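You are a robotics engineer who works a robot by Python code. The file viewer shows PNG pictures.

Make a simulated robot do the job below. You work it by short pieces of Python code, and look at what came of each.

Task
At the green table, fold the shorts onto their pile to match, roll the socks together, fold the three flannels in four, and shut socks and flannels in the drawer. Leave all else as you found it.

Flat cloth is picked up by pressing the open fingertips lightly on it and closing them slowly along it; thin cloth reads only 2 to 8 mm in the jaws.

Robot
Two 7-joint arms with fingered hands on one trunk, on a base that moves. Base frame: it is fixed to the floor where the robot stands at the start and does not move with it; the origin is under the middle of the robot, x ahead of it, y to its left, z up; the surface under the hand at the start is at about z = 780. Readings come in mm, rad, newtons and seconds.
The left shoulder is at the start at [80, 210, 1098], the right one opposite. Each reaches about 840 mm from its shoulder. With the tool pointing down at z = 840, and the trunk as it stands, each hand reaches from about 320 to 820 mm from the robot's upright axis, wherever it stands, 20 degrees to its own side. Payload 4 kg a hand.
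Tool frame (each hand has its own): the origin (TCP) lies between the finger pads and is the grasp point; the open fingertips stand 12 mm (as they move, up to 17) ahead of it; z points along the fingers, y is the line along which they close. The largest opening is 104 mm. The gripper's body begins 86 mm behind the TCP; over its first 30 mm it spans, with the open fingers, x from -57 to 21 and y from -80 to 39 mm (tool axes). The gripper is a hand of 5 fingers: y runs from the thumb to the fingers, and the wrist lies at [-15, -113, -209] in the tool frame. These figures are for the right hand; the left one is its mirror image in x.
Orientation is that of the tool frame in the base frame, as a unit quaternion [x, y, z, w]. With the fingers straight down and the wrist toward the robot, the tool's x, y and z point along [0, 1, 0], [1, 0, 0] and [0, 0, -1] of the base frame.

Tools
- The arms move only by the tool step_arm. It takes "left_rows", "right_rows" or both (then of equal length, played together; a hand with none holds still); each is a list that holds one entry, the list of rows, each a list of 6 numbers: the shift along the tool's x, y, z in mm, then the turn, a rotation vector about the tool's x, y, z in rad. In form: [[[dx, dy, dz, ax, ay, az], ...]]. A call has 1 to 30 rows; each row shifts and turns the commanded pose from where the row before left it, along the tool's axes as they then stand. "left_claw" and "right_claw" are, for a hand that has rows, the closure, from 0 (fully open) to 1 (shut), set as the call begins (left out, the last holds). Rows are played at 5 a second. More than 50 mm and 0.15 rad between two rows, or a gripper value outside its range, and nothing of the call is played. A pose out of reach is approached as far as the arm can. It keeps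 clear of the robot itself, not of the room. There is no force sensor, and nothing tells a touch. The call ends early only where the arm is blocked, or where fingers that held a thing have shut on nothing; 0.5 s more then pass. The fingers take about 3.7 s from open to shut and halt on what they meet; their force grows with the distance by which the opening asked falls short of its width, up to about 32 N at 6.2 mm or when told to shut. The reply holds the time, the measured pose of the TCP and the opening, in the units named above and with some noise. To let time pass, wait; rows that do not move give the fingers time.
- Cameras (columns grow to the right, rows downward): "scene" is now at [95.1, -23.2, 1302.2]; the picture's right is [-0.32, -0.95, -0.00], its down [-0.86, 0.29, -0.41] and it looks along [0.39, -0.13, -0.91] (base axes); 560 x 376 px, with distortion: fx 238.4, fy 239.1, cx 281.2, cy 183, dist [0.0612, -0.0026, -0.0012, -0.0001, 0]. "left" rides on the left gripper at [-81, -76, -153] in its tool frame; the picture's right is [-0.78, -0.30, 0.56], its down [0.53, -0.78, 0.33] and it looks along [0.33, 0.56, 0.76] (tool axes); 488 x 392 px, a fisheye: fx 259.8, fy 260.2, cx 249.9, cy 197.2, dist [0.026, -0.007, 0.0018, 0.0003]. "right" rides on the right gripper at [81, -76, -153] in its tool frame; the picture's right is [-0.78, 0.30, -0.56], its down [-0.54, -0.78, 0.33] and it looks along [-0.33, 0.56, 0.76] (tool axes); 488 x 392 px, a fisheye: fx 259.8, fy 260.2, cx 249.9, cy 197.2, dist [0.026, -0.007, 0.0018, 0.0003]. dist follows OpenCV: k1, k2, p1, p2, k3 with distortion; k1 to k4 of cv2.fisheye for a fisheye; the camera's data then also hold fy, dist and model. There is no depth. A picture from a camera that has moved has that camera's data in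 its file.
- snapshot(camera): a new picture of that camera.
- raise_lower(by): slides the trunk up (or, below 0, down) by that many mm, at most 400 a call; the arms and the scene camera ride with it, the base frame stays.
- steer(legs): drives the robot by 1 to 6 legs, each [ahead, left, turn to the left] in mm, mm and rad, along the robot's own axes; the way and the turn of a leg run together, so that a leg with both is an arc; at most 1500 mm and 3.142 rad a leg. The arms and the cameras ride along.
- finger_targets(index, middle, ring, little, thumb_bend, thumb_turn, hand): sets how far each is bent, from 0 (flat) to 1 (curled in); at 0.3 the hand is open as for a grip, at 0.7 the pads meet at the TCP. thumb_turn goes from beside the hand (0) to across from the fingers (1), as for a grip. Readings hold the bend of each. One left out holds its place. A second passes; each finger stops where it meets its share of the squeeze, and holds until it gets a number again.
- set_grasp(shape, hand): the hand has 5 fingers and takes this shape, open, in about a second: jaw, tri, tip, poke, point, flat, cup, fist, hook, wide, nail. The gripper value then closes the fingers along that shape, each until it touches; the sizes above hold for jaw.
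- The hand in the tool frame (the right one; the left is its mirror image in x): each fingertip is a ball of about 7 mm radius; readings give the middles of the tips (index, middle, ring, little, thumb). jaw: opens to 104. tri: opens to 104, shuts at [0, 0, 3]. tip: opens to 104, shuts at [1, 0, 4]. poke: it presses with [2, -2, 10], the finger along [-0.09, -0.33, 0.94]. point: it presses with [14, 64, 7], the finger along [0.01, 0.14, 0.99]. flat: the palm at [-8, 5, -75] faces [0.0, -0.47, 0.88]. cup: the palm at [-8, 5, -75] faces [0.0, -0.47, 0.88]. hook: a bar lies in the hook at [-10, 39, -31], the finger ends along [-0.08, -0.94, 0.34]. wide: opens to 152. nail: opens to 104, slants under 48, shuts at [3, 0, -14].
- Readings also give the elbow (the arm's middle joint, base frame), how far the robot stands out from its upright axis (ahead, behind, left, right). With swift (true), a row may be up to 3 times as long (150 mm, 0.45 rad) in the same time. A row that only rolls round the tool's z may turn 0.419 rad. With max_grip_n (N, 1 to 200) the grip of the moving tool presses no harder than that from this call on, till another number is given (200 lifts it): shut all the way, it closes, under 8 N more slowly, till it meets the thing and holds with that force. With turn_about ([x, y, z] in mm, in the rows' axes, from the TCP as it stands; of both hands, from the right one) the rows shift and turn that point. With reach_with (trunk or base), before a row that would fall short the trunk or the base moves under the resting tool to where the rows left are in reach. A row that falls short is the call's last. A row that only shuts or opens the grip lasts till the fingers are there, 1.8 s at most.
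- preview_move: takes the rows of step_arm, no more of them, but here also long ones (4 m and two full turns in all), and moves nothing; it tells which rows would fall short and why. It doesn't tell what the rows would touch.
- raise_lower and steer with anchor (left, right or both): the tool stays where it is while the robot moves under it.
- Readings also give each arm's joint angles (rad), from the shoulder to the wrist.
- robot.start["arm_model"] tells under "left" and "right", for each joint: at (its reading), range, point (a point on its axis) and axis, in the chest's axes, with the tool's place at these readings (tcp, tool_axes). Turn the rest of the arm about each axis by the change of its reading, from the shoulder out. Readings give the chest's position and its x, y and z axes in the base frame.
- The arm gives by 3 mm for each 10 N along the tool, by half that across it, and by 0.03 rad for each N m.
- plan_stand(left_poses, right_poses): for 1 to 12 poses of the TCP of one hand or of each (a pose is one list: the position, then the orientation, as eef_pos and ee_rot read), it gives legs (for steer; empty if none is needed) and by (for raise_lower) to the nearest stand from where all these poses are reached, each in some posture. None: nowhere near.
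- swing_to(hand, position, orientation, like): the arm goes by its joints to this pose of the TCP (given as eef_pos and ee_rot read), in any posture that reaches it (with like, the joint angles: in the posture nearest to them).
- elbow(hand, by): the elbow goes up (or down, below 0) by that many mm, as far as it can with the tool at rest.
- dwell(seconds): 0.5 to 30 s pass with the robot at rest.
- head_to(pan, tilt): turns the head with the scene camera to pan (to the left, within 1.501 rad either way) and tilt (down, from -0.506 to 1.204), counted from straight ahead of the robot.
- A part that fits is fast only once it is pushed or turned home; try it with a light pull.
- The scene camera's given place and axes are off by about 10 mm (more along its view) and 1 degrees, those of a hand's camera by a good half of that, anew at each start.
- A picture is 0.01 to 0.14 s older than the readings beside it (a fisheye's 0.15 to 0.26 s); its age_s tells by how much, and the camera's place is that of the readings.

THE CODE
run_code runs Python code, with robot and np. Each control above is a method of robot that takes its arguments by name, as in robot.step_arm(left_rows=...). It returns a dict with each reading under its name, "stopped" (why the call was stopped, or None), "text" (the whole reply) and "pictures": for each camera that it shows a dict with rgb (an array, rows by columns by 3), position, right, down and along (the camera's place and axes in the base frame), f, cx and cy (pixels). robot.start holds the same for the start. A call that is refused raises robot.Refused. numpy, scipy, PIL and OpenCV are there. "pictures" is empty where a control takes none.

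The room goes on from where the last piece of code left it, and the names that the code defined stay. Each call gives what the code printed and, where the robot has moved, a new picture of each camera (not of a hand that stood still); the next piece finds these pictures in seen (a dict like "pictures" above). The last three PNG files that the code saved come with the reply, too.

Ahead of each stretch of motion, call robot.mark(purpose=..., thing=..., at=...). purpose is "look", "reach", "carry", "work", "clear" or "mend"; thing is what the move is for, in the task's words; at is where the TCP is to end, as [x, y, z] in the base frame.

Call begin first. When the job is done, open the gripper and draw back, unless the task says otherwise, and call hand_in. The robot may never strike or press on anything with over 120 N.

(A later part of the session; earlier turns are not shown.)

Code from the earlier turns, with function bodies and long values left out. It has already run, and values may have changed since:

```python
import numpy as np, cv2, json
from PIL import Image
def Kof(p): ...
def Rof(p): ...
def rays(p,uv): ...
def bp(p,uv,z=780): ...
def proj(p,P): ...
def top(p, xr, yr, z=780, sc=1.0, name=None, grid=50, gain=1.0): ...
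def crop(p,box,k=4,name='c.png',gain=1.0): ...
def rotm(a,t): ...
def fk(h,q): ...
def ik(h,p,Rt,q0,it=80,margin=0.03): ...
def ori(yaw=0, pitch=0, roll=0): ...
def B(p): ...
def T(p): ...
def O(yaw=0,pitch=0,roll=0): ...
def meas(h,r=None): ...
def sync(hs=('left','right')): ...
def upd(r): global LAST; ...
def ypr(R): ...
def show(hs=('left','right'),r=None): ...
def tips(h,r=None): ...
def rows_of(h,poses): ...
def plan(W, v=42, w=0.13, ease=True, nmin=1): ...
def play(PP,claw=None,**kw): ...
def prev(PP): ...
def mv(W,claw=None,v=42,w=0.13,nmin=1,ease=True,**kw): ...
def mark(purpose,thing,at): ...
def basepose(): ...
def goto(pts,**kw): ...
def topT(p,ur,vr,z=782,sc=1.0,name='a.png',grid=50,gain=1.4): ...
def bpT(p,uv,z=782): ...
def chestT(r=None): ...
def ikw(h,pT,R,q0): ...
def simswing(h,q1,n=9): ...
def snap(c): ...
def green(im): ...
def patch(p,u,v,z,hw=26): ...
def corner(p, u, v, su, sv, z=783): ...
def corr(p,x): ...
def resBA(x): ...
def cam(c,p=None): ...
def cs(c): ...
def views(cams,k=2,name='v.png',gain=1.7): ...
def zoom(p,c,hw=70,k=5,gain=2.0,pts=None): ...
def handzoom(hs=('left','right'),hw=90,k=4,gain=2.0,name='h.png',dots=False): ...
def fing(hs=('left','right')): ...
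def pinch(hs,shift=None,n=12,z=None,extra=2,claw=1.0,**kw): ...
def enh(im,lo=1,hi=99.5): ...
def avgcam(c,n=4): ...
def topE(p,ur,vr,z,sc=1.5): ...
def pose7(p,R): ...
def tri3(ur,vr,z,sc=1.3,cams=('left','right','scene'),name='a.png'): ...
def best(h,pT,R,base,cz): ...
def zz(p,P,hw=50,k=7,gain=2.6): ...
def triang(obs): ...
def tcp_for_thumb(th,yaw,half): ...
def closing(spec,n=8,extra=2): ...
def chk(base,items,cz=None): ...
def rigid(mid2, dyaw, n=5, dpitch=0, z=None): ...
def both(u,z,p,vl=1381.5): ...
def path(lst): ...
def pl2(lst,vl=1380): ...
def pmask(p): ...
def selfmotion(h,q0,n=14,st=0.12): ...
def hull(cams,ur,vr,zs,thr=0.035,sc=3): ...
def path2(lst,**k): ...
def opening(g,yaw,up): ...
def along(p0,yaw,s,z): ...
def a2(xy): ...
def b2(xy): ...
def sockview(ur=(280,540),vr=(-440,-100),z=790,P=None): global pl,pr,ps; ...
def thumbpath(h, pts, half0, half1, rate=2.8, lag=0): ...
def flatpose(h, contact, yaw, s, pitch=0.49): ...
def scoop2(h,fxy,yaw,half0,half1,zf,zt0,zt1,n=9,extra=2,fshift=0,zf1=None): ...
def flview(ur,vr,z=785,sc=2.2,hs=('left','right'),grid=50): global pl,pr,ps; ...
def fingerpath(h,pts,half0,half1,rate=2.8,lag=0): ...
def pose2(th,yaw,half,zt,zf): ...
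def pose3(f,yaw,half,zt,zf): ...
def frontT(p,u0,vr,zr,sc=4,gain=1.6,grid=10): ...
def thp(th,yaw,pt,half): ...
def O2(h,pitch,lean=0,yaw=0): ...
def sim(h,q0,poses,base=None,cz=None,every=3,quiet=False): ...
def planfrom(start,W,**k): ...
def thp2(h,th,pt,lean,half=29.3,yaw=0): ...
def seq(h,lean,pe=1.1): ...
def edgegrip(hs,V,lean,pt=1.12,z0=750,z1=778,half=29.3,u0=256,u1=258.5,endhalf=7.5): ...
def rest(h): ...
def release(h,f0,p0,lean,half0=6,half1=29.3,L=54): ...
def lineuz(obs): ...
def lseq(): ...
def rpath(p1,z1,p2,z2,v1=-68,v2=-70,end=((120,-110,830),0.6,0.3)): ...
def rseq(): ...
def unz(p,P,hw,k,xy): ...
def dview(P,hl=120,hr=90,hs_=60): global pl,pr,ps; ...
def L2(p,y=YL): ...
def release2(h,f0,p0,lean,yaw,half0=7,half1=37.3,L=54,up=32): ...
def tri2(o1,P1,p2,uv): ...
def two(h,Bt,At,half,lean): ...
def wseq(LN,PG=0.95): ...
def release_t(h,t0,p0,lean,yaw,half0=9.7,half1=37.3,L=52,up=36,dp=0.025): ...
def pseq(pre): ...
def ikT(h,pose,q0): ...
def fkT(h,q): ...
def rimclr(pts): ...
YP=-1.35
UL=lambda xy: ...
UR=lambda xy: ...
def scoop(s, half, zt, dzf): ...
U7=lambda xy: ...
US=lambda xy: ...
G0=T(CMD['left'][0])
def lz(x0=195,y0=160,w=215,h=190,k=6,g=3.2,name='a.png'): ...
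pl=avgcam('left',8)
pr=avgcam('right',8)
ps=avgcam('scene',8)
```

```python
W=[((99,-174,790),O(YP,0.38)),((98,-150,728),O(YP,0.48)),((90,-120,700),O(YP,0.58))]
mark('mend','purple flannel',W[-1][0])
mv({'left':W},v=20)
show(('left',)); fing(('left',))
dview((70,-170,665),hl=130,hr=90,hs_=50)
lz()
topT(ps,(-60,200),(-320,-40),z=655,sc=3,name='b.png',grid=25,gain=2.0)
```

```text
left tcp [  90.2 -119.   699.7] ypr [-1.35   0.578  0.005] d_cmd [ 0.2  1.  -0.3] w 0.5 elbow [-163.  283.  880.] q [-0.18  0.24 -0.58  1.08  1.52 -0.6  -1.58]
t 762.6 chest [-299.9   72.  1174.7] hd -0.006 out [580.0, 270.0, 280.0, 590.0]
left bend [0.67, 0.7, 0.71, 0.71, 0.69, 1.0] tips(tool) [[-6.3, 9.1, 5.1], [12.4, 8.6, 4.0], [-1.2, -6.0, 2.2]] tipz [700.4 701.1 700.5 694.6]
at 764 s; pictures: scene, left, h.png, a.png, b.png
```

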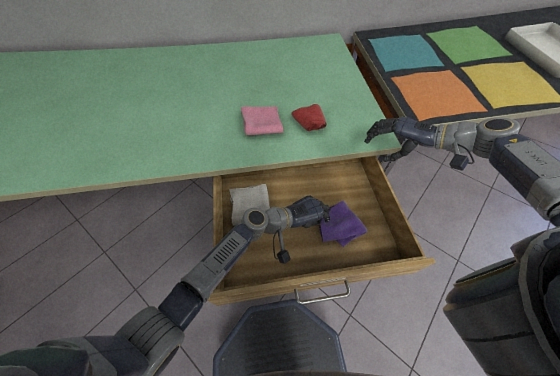

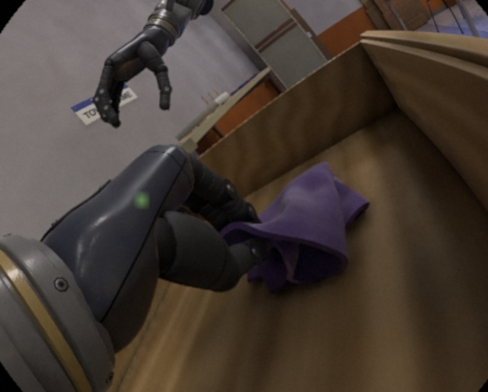

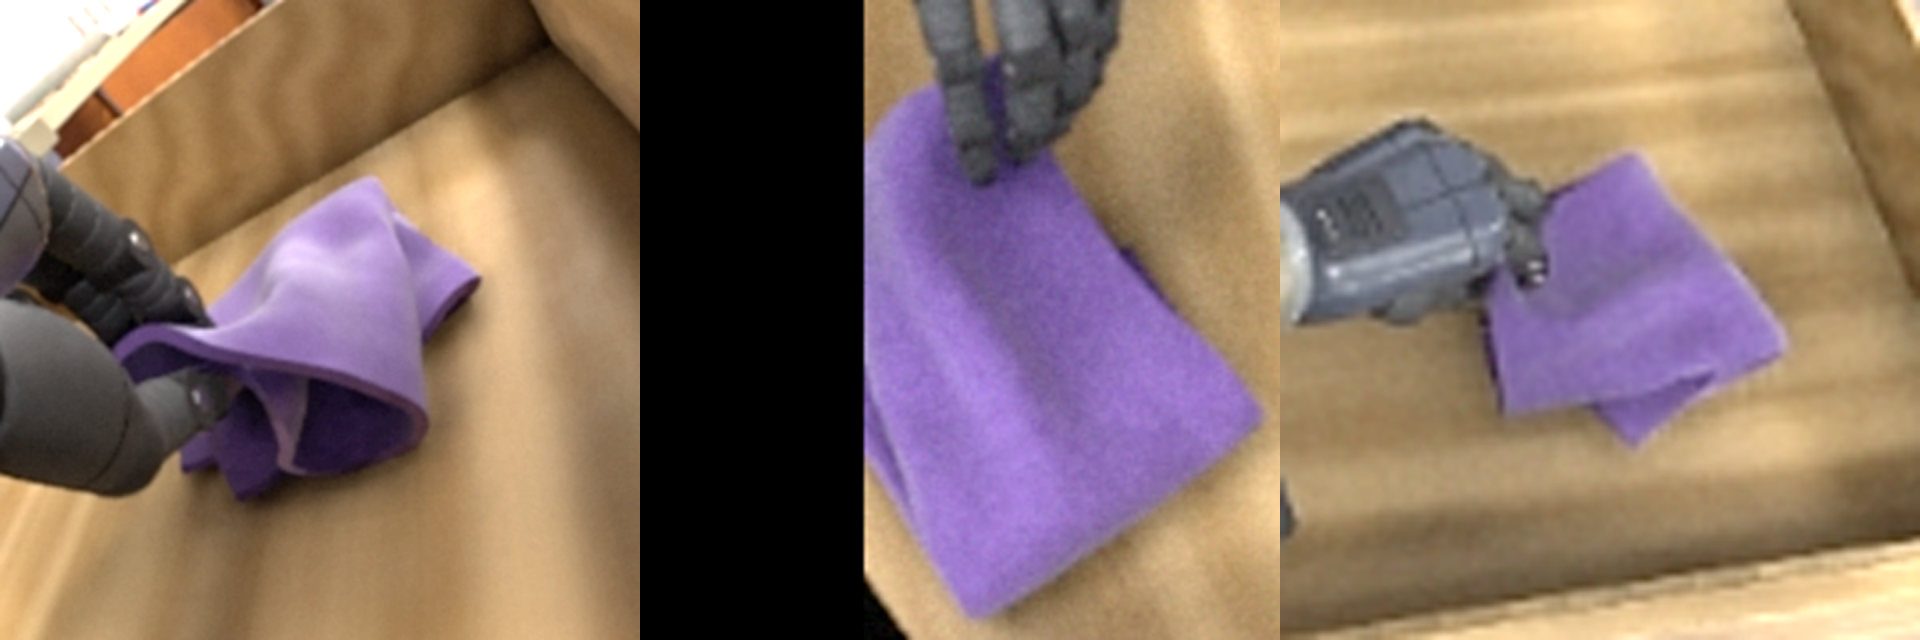

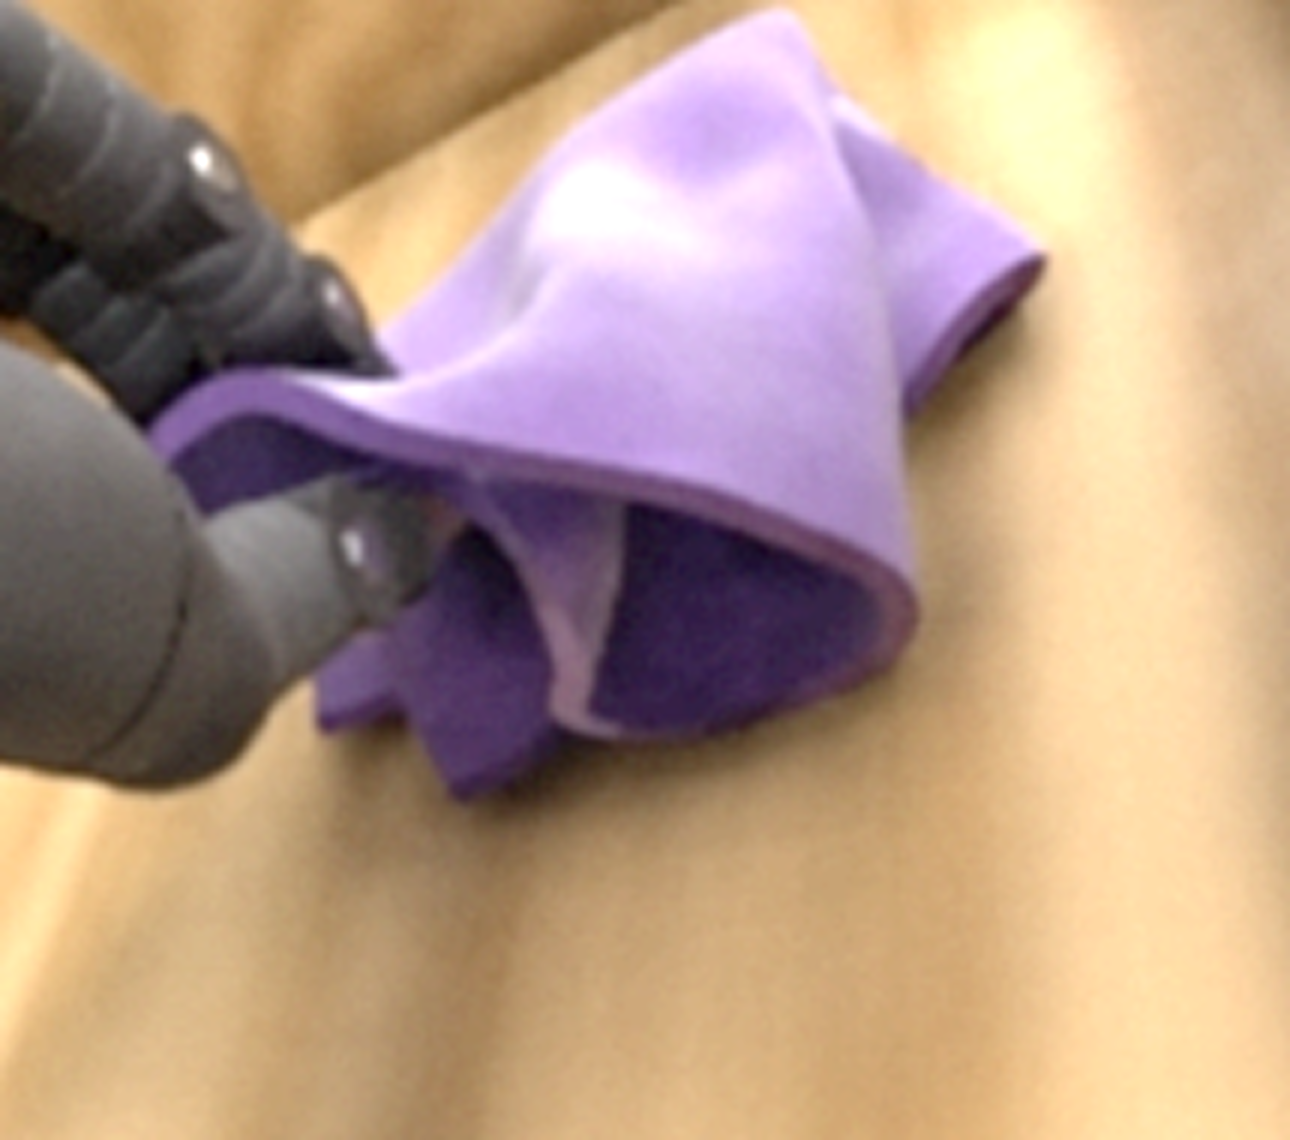

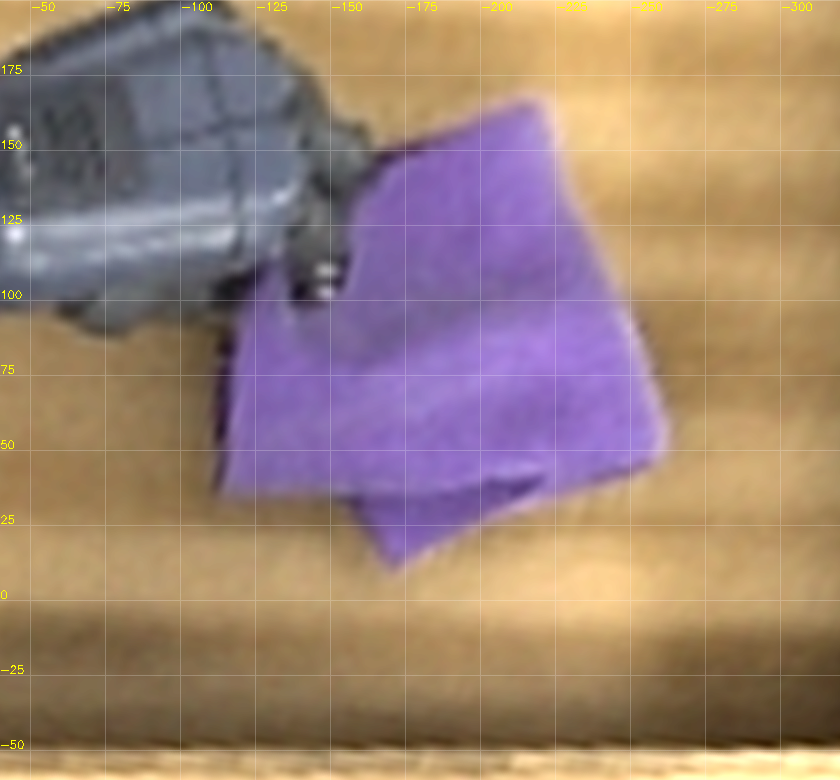

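```python
U6=lambda xy: np.array([195,160])+(np.array(xy)+0.5)/6-0.5
for n,xy in (('c4',(322,722)),('c3',(460,792)),('valley',(585,725)),('hem2',(720,725)),('hem2b',(860,675)),('loop',(915,605)),('hem1',(700,490)),('lowloop',(1042,260)),('kink',(785,12))):
    print(n,[np.round(bpT(pl,U6(xy),z)[0][:2],0).tolist() for z in (647,655,665,680,695)])
print(np.round(T(pl['position'])))
```

```text
c4 [[143.0, -140.0], [133.0, -131.0], [121.0, -121.0], [104.0, -105.0], [86.0, -89.0]]
c3 [[109.0, -117.0], [102.0, -110.0], [93.0, -101.0], [79.0, -88.0], [65.0, -74.0]]
valley [[89.0, -122.0], [83.0, -115.0], [75.0, -105.0], [63.0, -92.0], [51.0, -78.0]]
hem2 [[67.0, -115.0], [62.0, -108.0], [56.0, -99.0], [46.0, -86.0], [37.0, -73.0]]
hem2b [[47.0, -115.0], [43.0, -108.0], [39.0, -99.0], [31.0, -86.0], [24.0, -73.0]]
loop [[39.0, -123.0], [36.0, -116.0], [32.0, -106.0], [25.0, -92.0], [19.0, -78.0]]
hem1 [[73.0, -160.0], [67.0, -150.0], [61.0, -138.0], [51.0, -120.0], [41.0, -102.0]]
lowloop [[14.0, -177.0], [12.0, -166.0], [10.0, -153.0], [6.0, -133.0], [3.0, -113.0]]
kink [[55.0, -294.0], [51.0, -276.0], [45.0, -254.0], [37.0, -222.0], [29.0, -189.0]]
[-20.   6. 785.]
at 764 s; pictures: none, as the robot has not moved
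```

```python
W=[((104,-100,690),O(YP-0.05,0.6)),((114,-82,676),O(YP-0.1,0.6))]
mark('mend','purple flannel',W[-1][0])
mv({'left':W},v=12)
show(('left',)); fing(('left',))
dview((80,-150,665),hl=130,hr=90,hs_=50)
lz(195,150)
topT(ps,(-60,200),(-320,-40),z=655,sc=3,name='b.png',grid=25,gain=2.0)
```

```text
left tcp [114.3 -81.7 675.1] ypr [-1.454  0.597  0.002] d_cmd [ 0.3  0.3 -0.9] w 0.5 elbow [-137.  282.  886.] q [-0.13  0.34 -0.51  0.86  1.67 -0.84 -1.84]
t 765.8 chest [-299.6   72.  1174.6] hd -0.006 out [580.0, 270.0, 280.0, 590.0]
left bend [0.67, 0.7, 0.71, 0.71, 0.69, 1.0] tips(tool) [[-5.3, 10.0, 4.4], [12.4, 8.6, 4.0], [-1.2, -6.0, 2.2]] tipz [677.1 676.6 675.8 669.9]
at 766 s; pictures: scene, left, h.png, a.png, b.png
```

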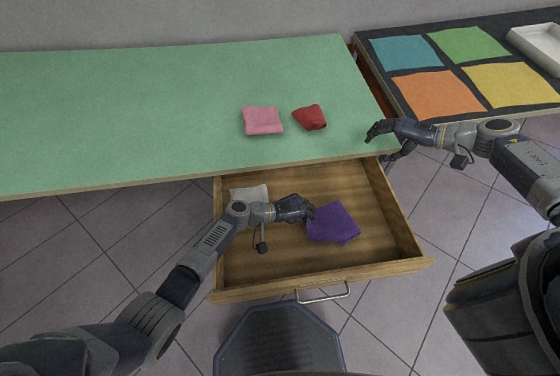

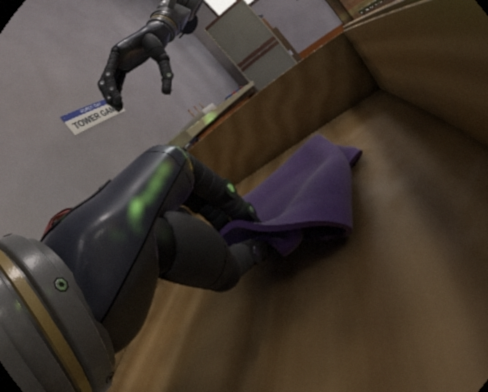

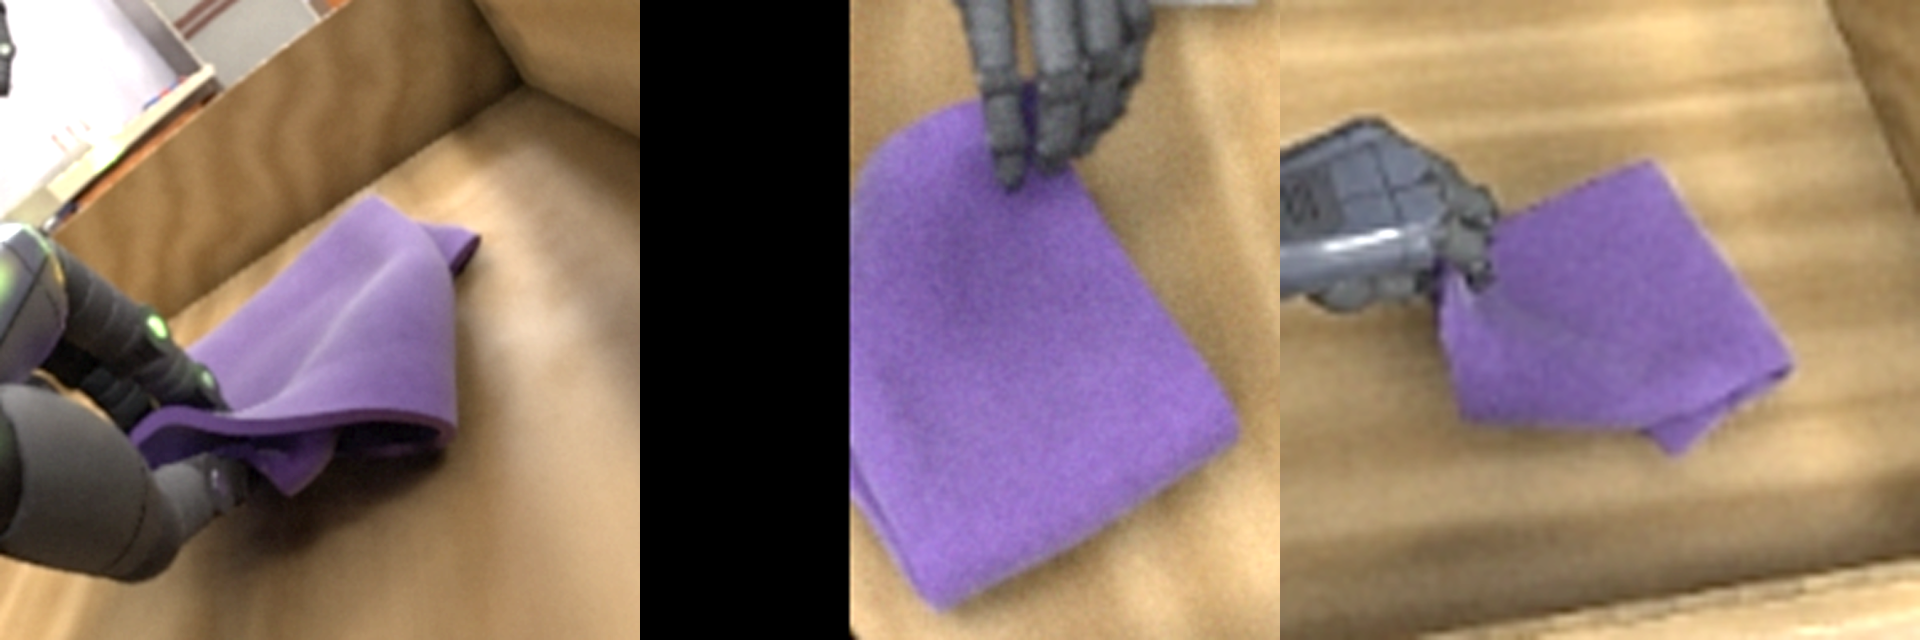

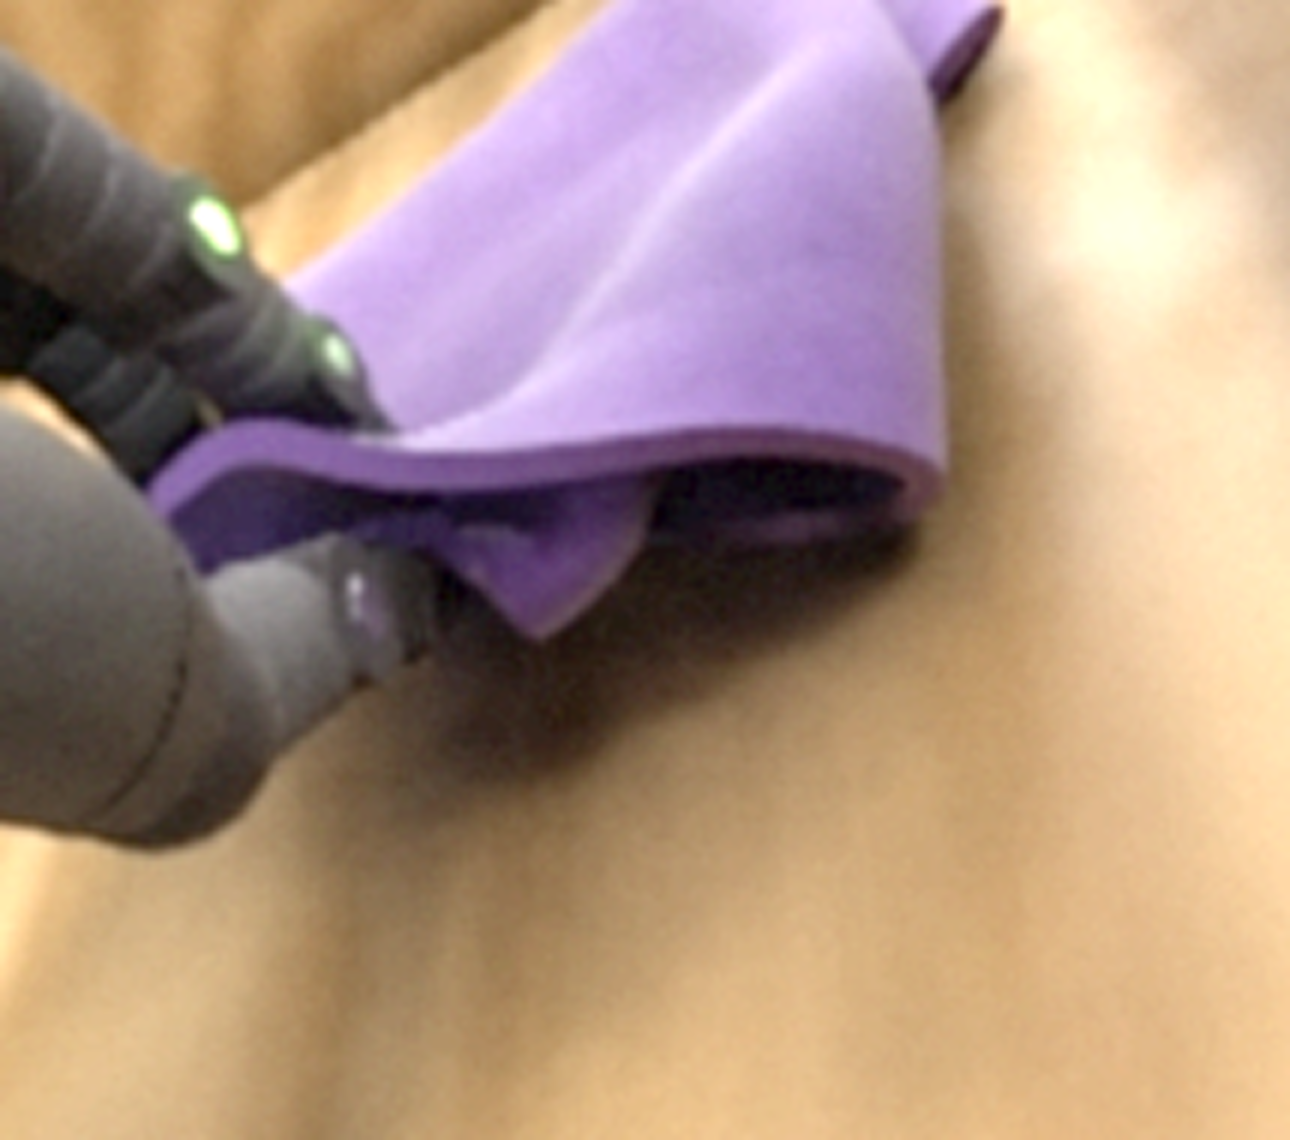

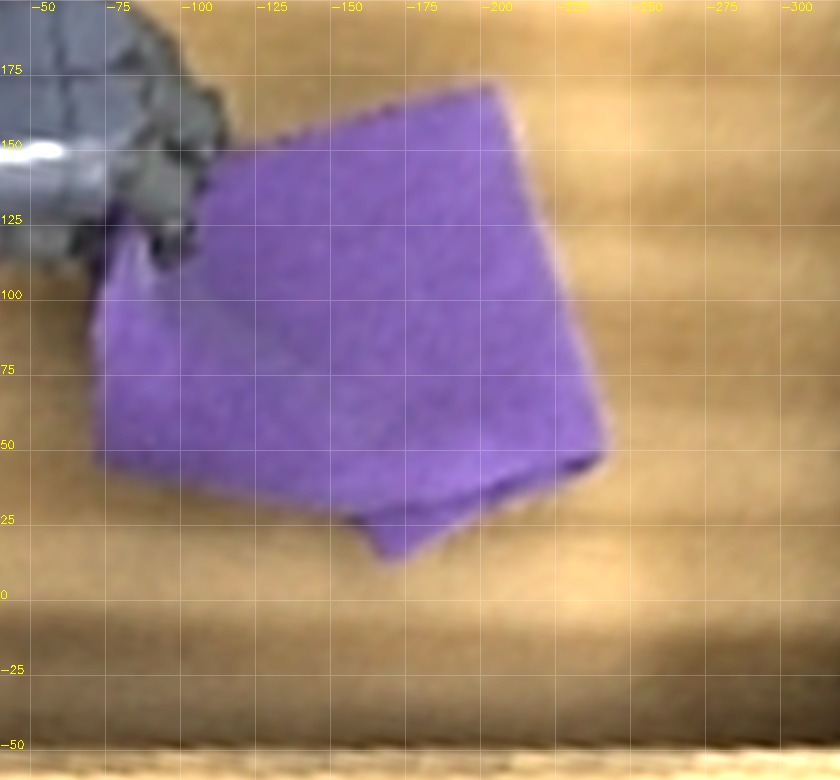

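```python
t0=tips('left')[4]; print(t0)
W=[thp2('left',(t0[0],t0[1]+1,t0[2]),0.64,0,15.5,YP-0.1)]
mv({'left':W},claw={'left':1-16/104},nmin=4)
show(('left',)); fing(('left',))
dview((95,-110,665),hl=110,hr=80,hs_=50)
lz(195,150)
topT(ps,(-60,200),(-300,-10),z=655,sc=3,name='b.png',grid=25,gain=2.0)
```

```text
[112.66105077 -78.1072575  669.90606797]
left tcp [114.2 -87.6 680.6] ypr [-1.454  0.633  0.004] d_cmd [ 0.2  0.3 -0.6] w 17.9 elbow [-137.  280.  886.] q [-0.14  0.34 -0.5   0.85  1.72 -0.85 -1.88]
t 767.7 chest [-299.6   72.  1174.6] hd -0.006 out [580.0, 270.0, 280.0, 590.0]
left bend [0.64, 0.64, 0.64, 0.64, 0.63, 1.0] tips(tool) [[-6.7, 16.8, 4.2], [10.8, 15.0, 4.3], [-0.4, -16.3, 2.8]] tipz [687.1 686.  689.2 668.7]
at 768 s; pictures: scene, left, h.png, a.png, b.png
```

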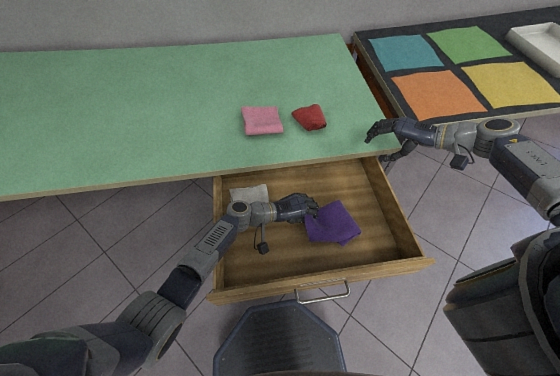

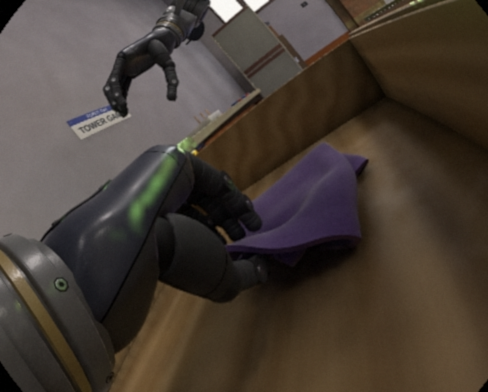

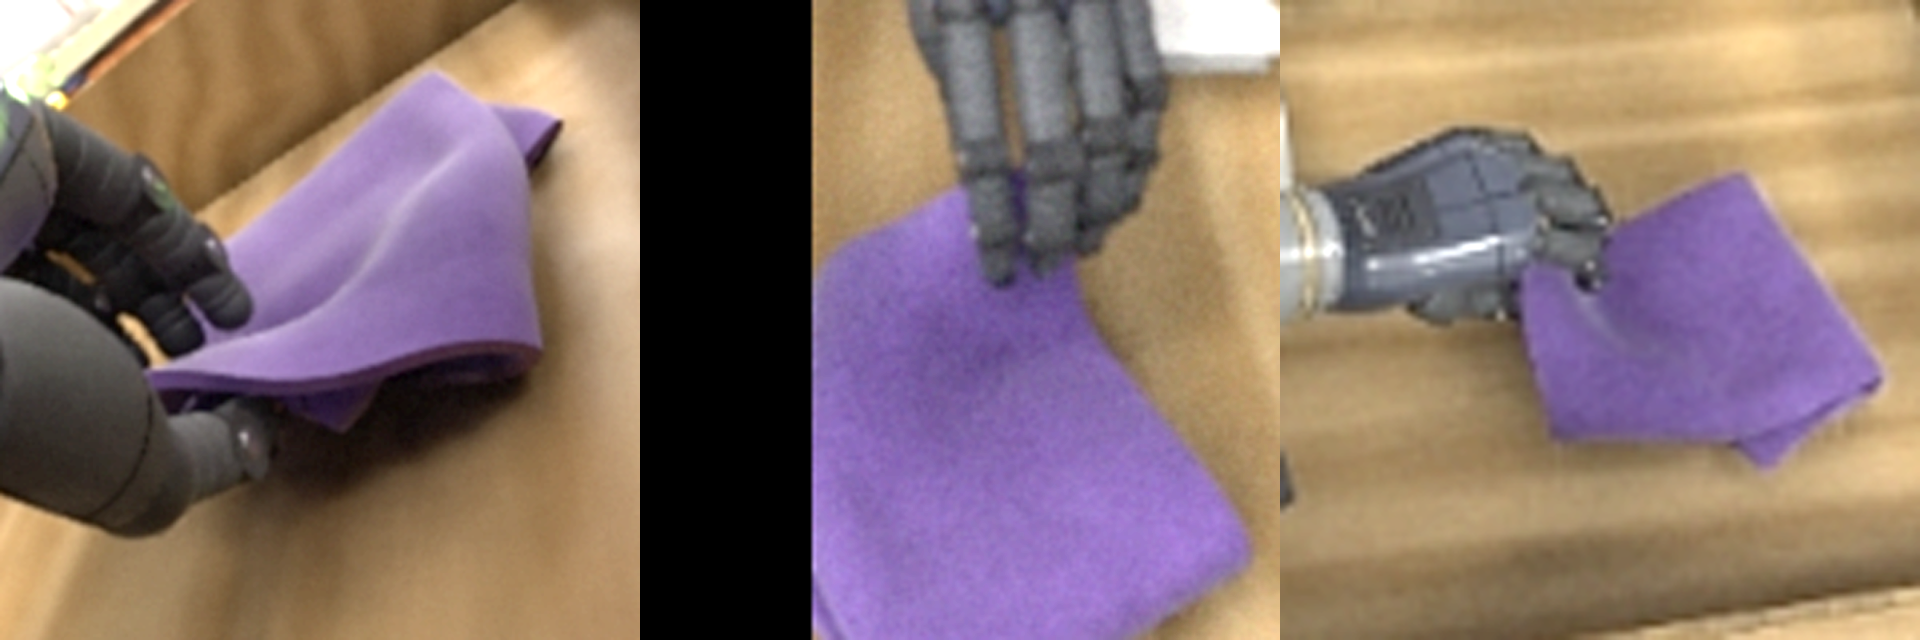

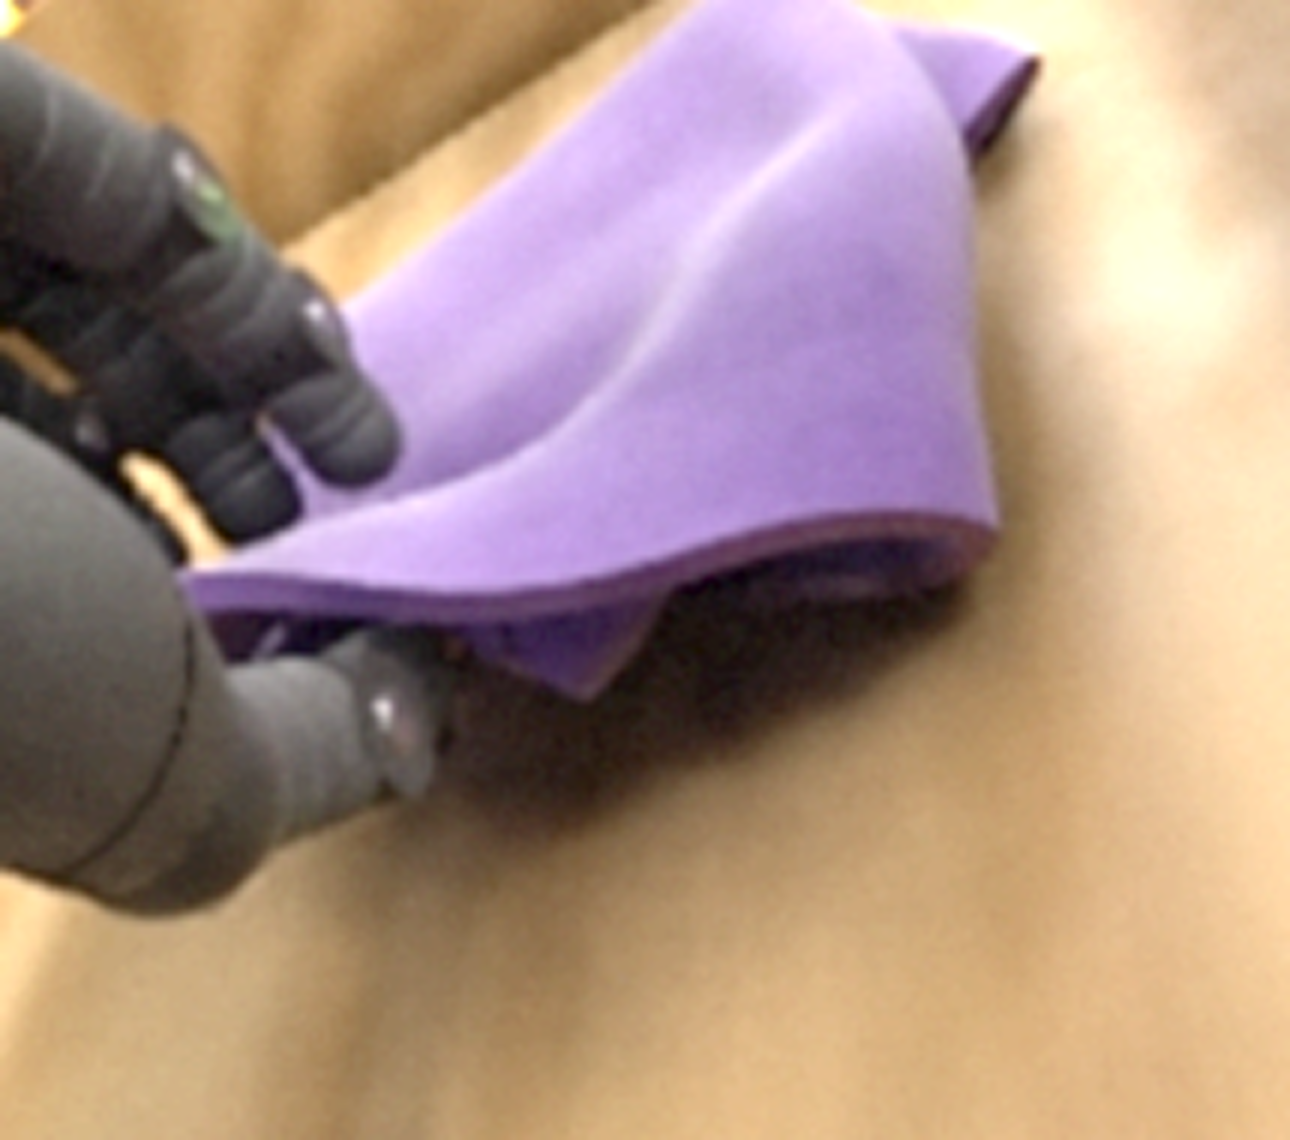

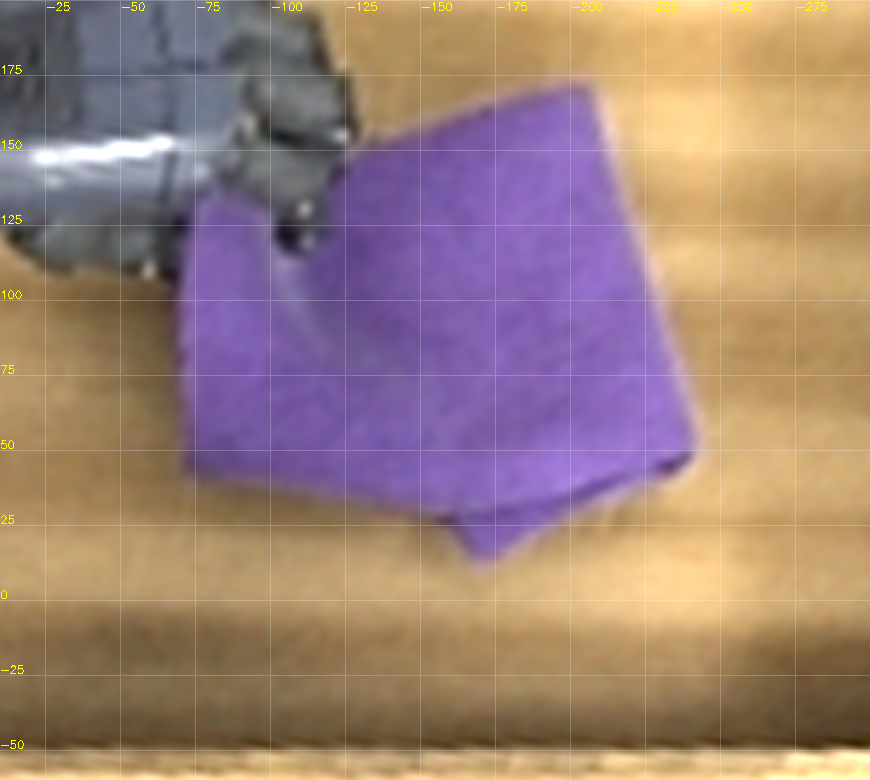

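```python
Y2=YP-0.1; d2=np.array([np.cos(Y2),np.sin(Y2),0]); t0=tips('left')[4]+[0,0,0.7]
t1=t0-9*d2
mv({'left':[thp2('left',t1,0.72,0,15.5,Y2)]},v=8)
lz(195,150); 
mv({'left':[thp2('left',t1,0.72,0,8.6,Y2)]},claw={'left':1},nmin=4)
show(('left',)); fing(('left',))
mv({'left':[thp2('left',t1+[0,-8,24],0.68,0,8.6,Y2)]},v=10)
show(('left',)); fing(('left',))
dview((95,-110,665),hl=110,hr=80,hs_=50)
lz(195,170)
topT(ps,(-60,200),(-300,-10),z=655,sc=3,name='b.png',grid=25,gain=2.0)
```

```text
left tcp [112.  -71.9 676.6] ypr [-1.45e+00  7.18e-01 -1.00e-03] d_cmd [ 0.   0.1 -0.4] w 0.0 elbow [-143.  282.  884.] q [-0.13  0.32 -0.44  0.78  1.82 -0.95 -2.03]
t 770.0 chest [-299.7   72.1 1174.6] hd -0.006 out [580.0, 270.0, 280.0, 590.0]
left bend [0.68, 0.7, 0.72, 0.72, 0.7, 1.0] tips(tool) [[-6.5, 5.9, 4.1], [12.2, 3.9, 5.1], [0.1, -11.2, 4.5]] tipz [677.4 675.3 677.  665.8]
left tcp [112.8 -80.3 700.2] ypr [-1.451  0.677  0.002] d_cmd [ 0.8  0.  -0.6] w 0.0 elbow [-148.  285.  883.] q [-0.1   0.3  -0.48  0.93  1.69 -0.9  -1.85]
t 771.5 chest [-299.6   72.  1174.6] hd -0.006 out [580.0, 270.0, 280.0, 590.0]
left bend [0.67, 0.71, 0.72, 0.72, 0.7, 1.0] tips(tool) [[-5.9, 7.2, 4.6], [12.2, 3.9, 5.1], [0.1, -7.3, 3.2]] tipz [701.1 698.7 700.1 693.1]
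at 772 s; pictures: scene, left, h.png, a.png, b.png
```

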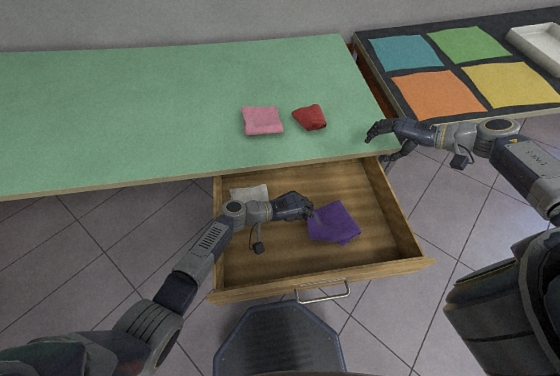

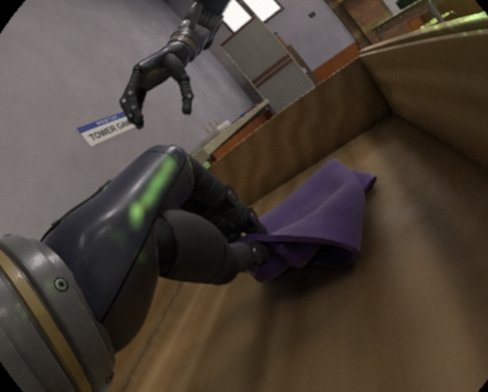

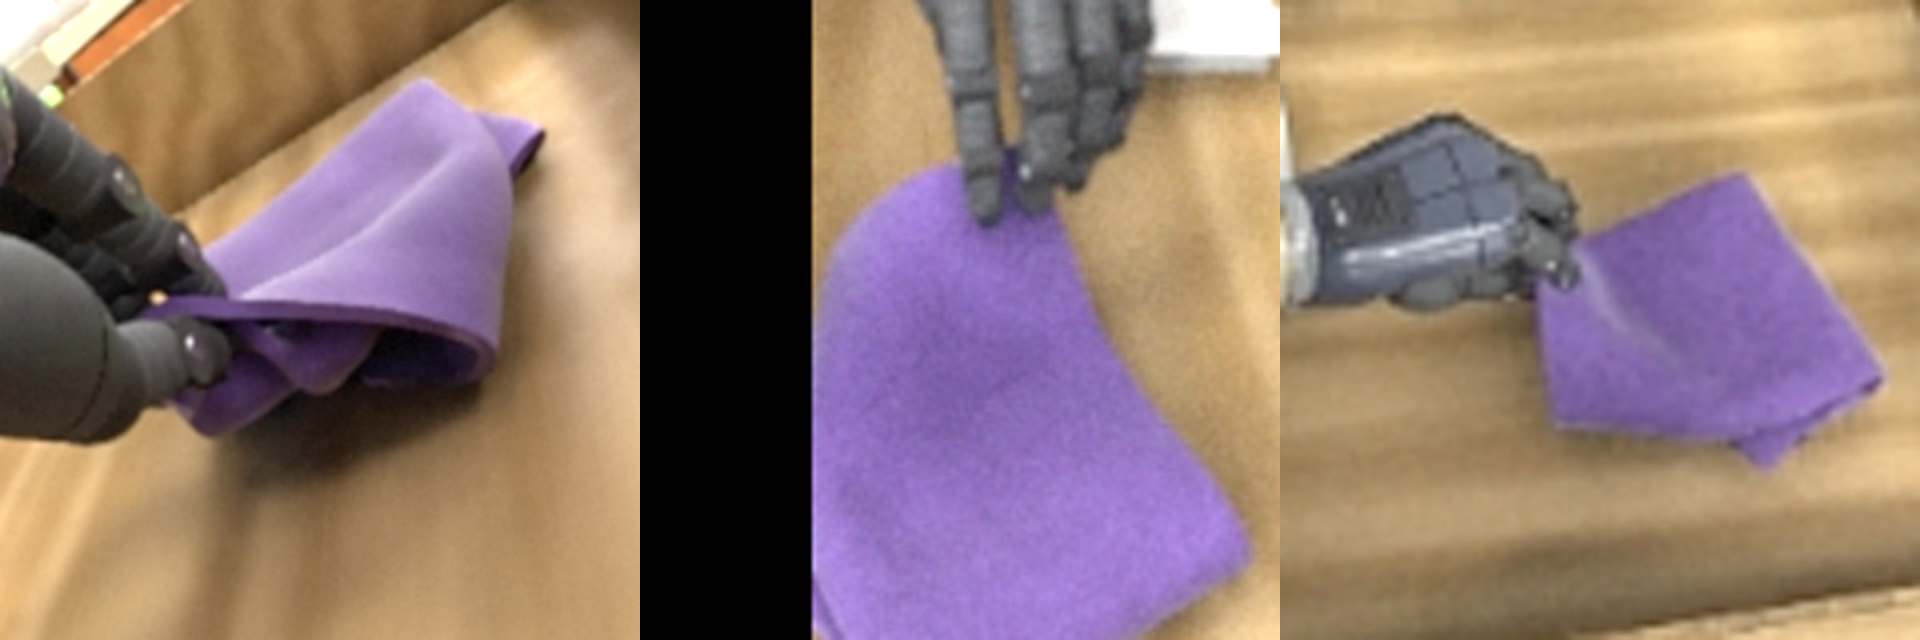

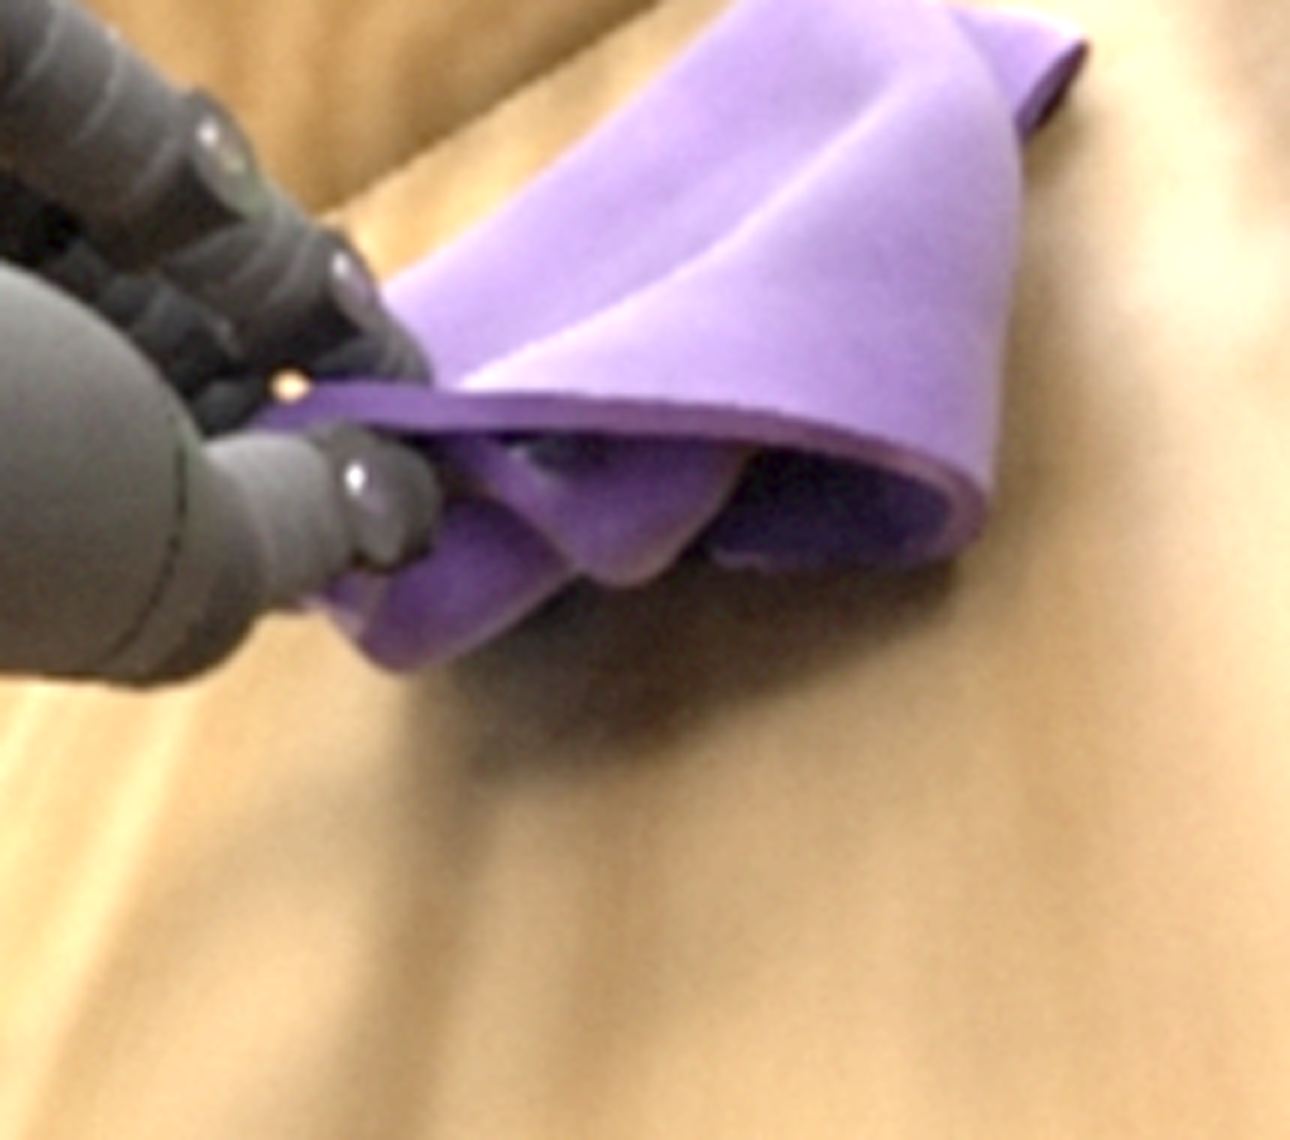

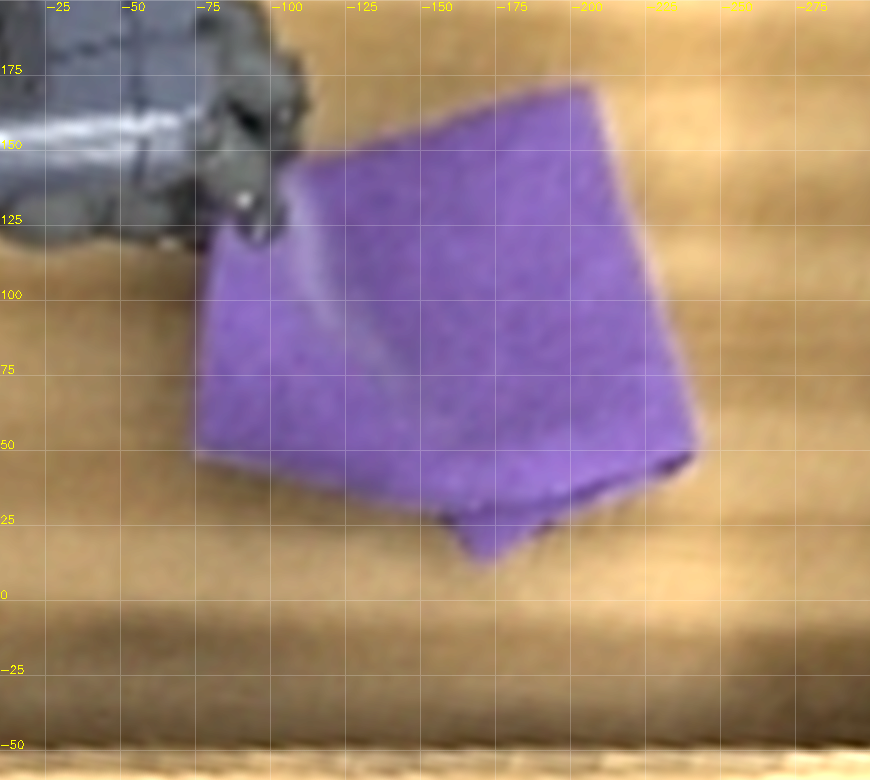

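```python
mv({'left':[((108,-112,738),O(YP-0.05,0.55))]},v=12)
show(('left',)); fing(('left',))
dview((90,-130,675),hl=110,hr=90,hs_=50)
lz(195,190)
```

```text
left tcp [ 108.3 -111.8  737.4] ypr [-1.402  0.556  0.003] d_cmd [ 0.3  0.2 -0.6] w 0.0 elbow [-144.  288.  884.] q [-0.09  0.31 -0.64  1.16  1.38 -0.72 -1.39]
t 773.6 chest [-299.7   72.  1174.9] hd -0.006 out [580.0, 270.0, 280.0, 590.0]
left bend [0.67, 0.7, 0.72, 0.72, 0.7, 1.0] tips(tool) [[-7.2, 6.6, 5.2], [9.6, 3.9, 5.2], [-1.5, -8.1, 4.2]] tipz [736.4 735.1 737.3 729.6]
at 776 s; pictures: scene, left, h.png, a.png
```

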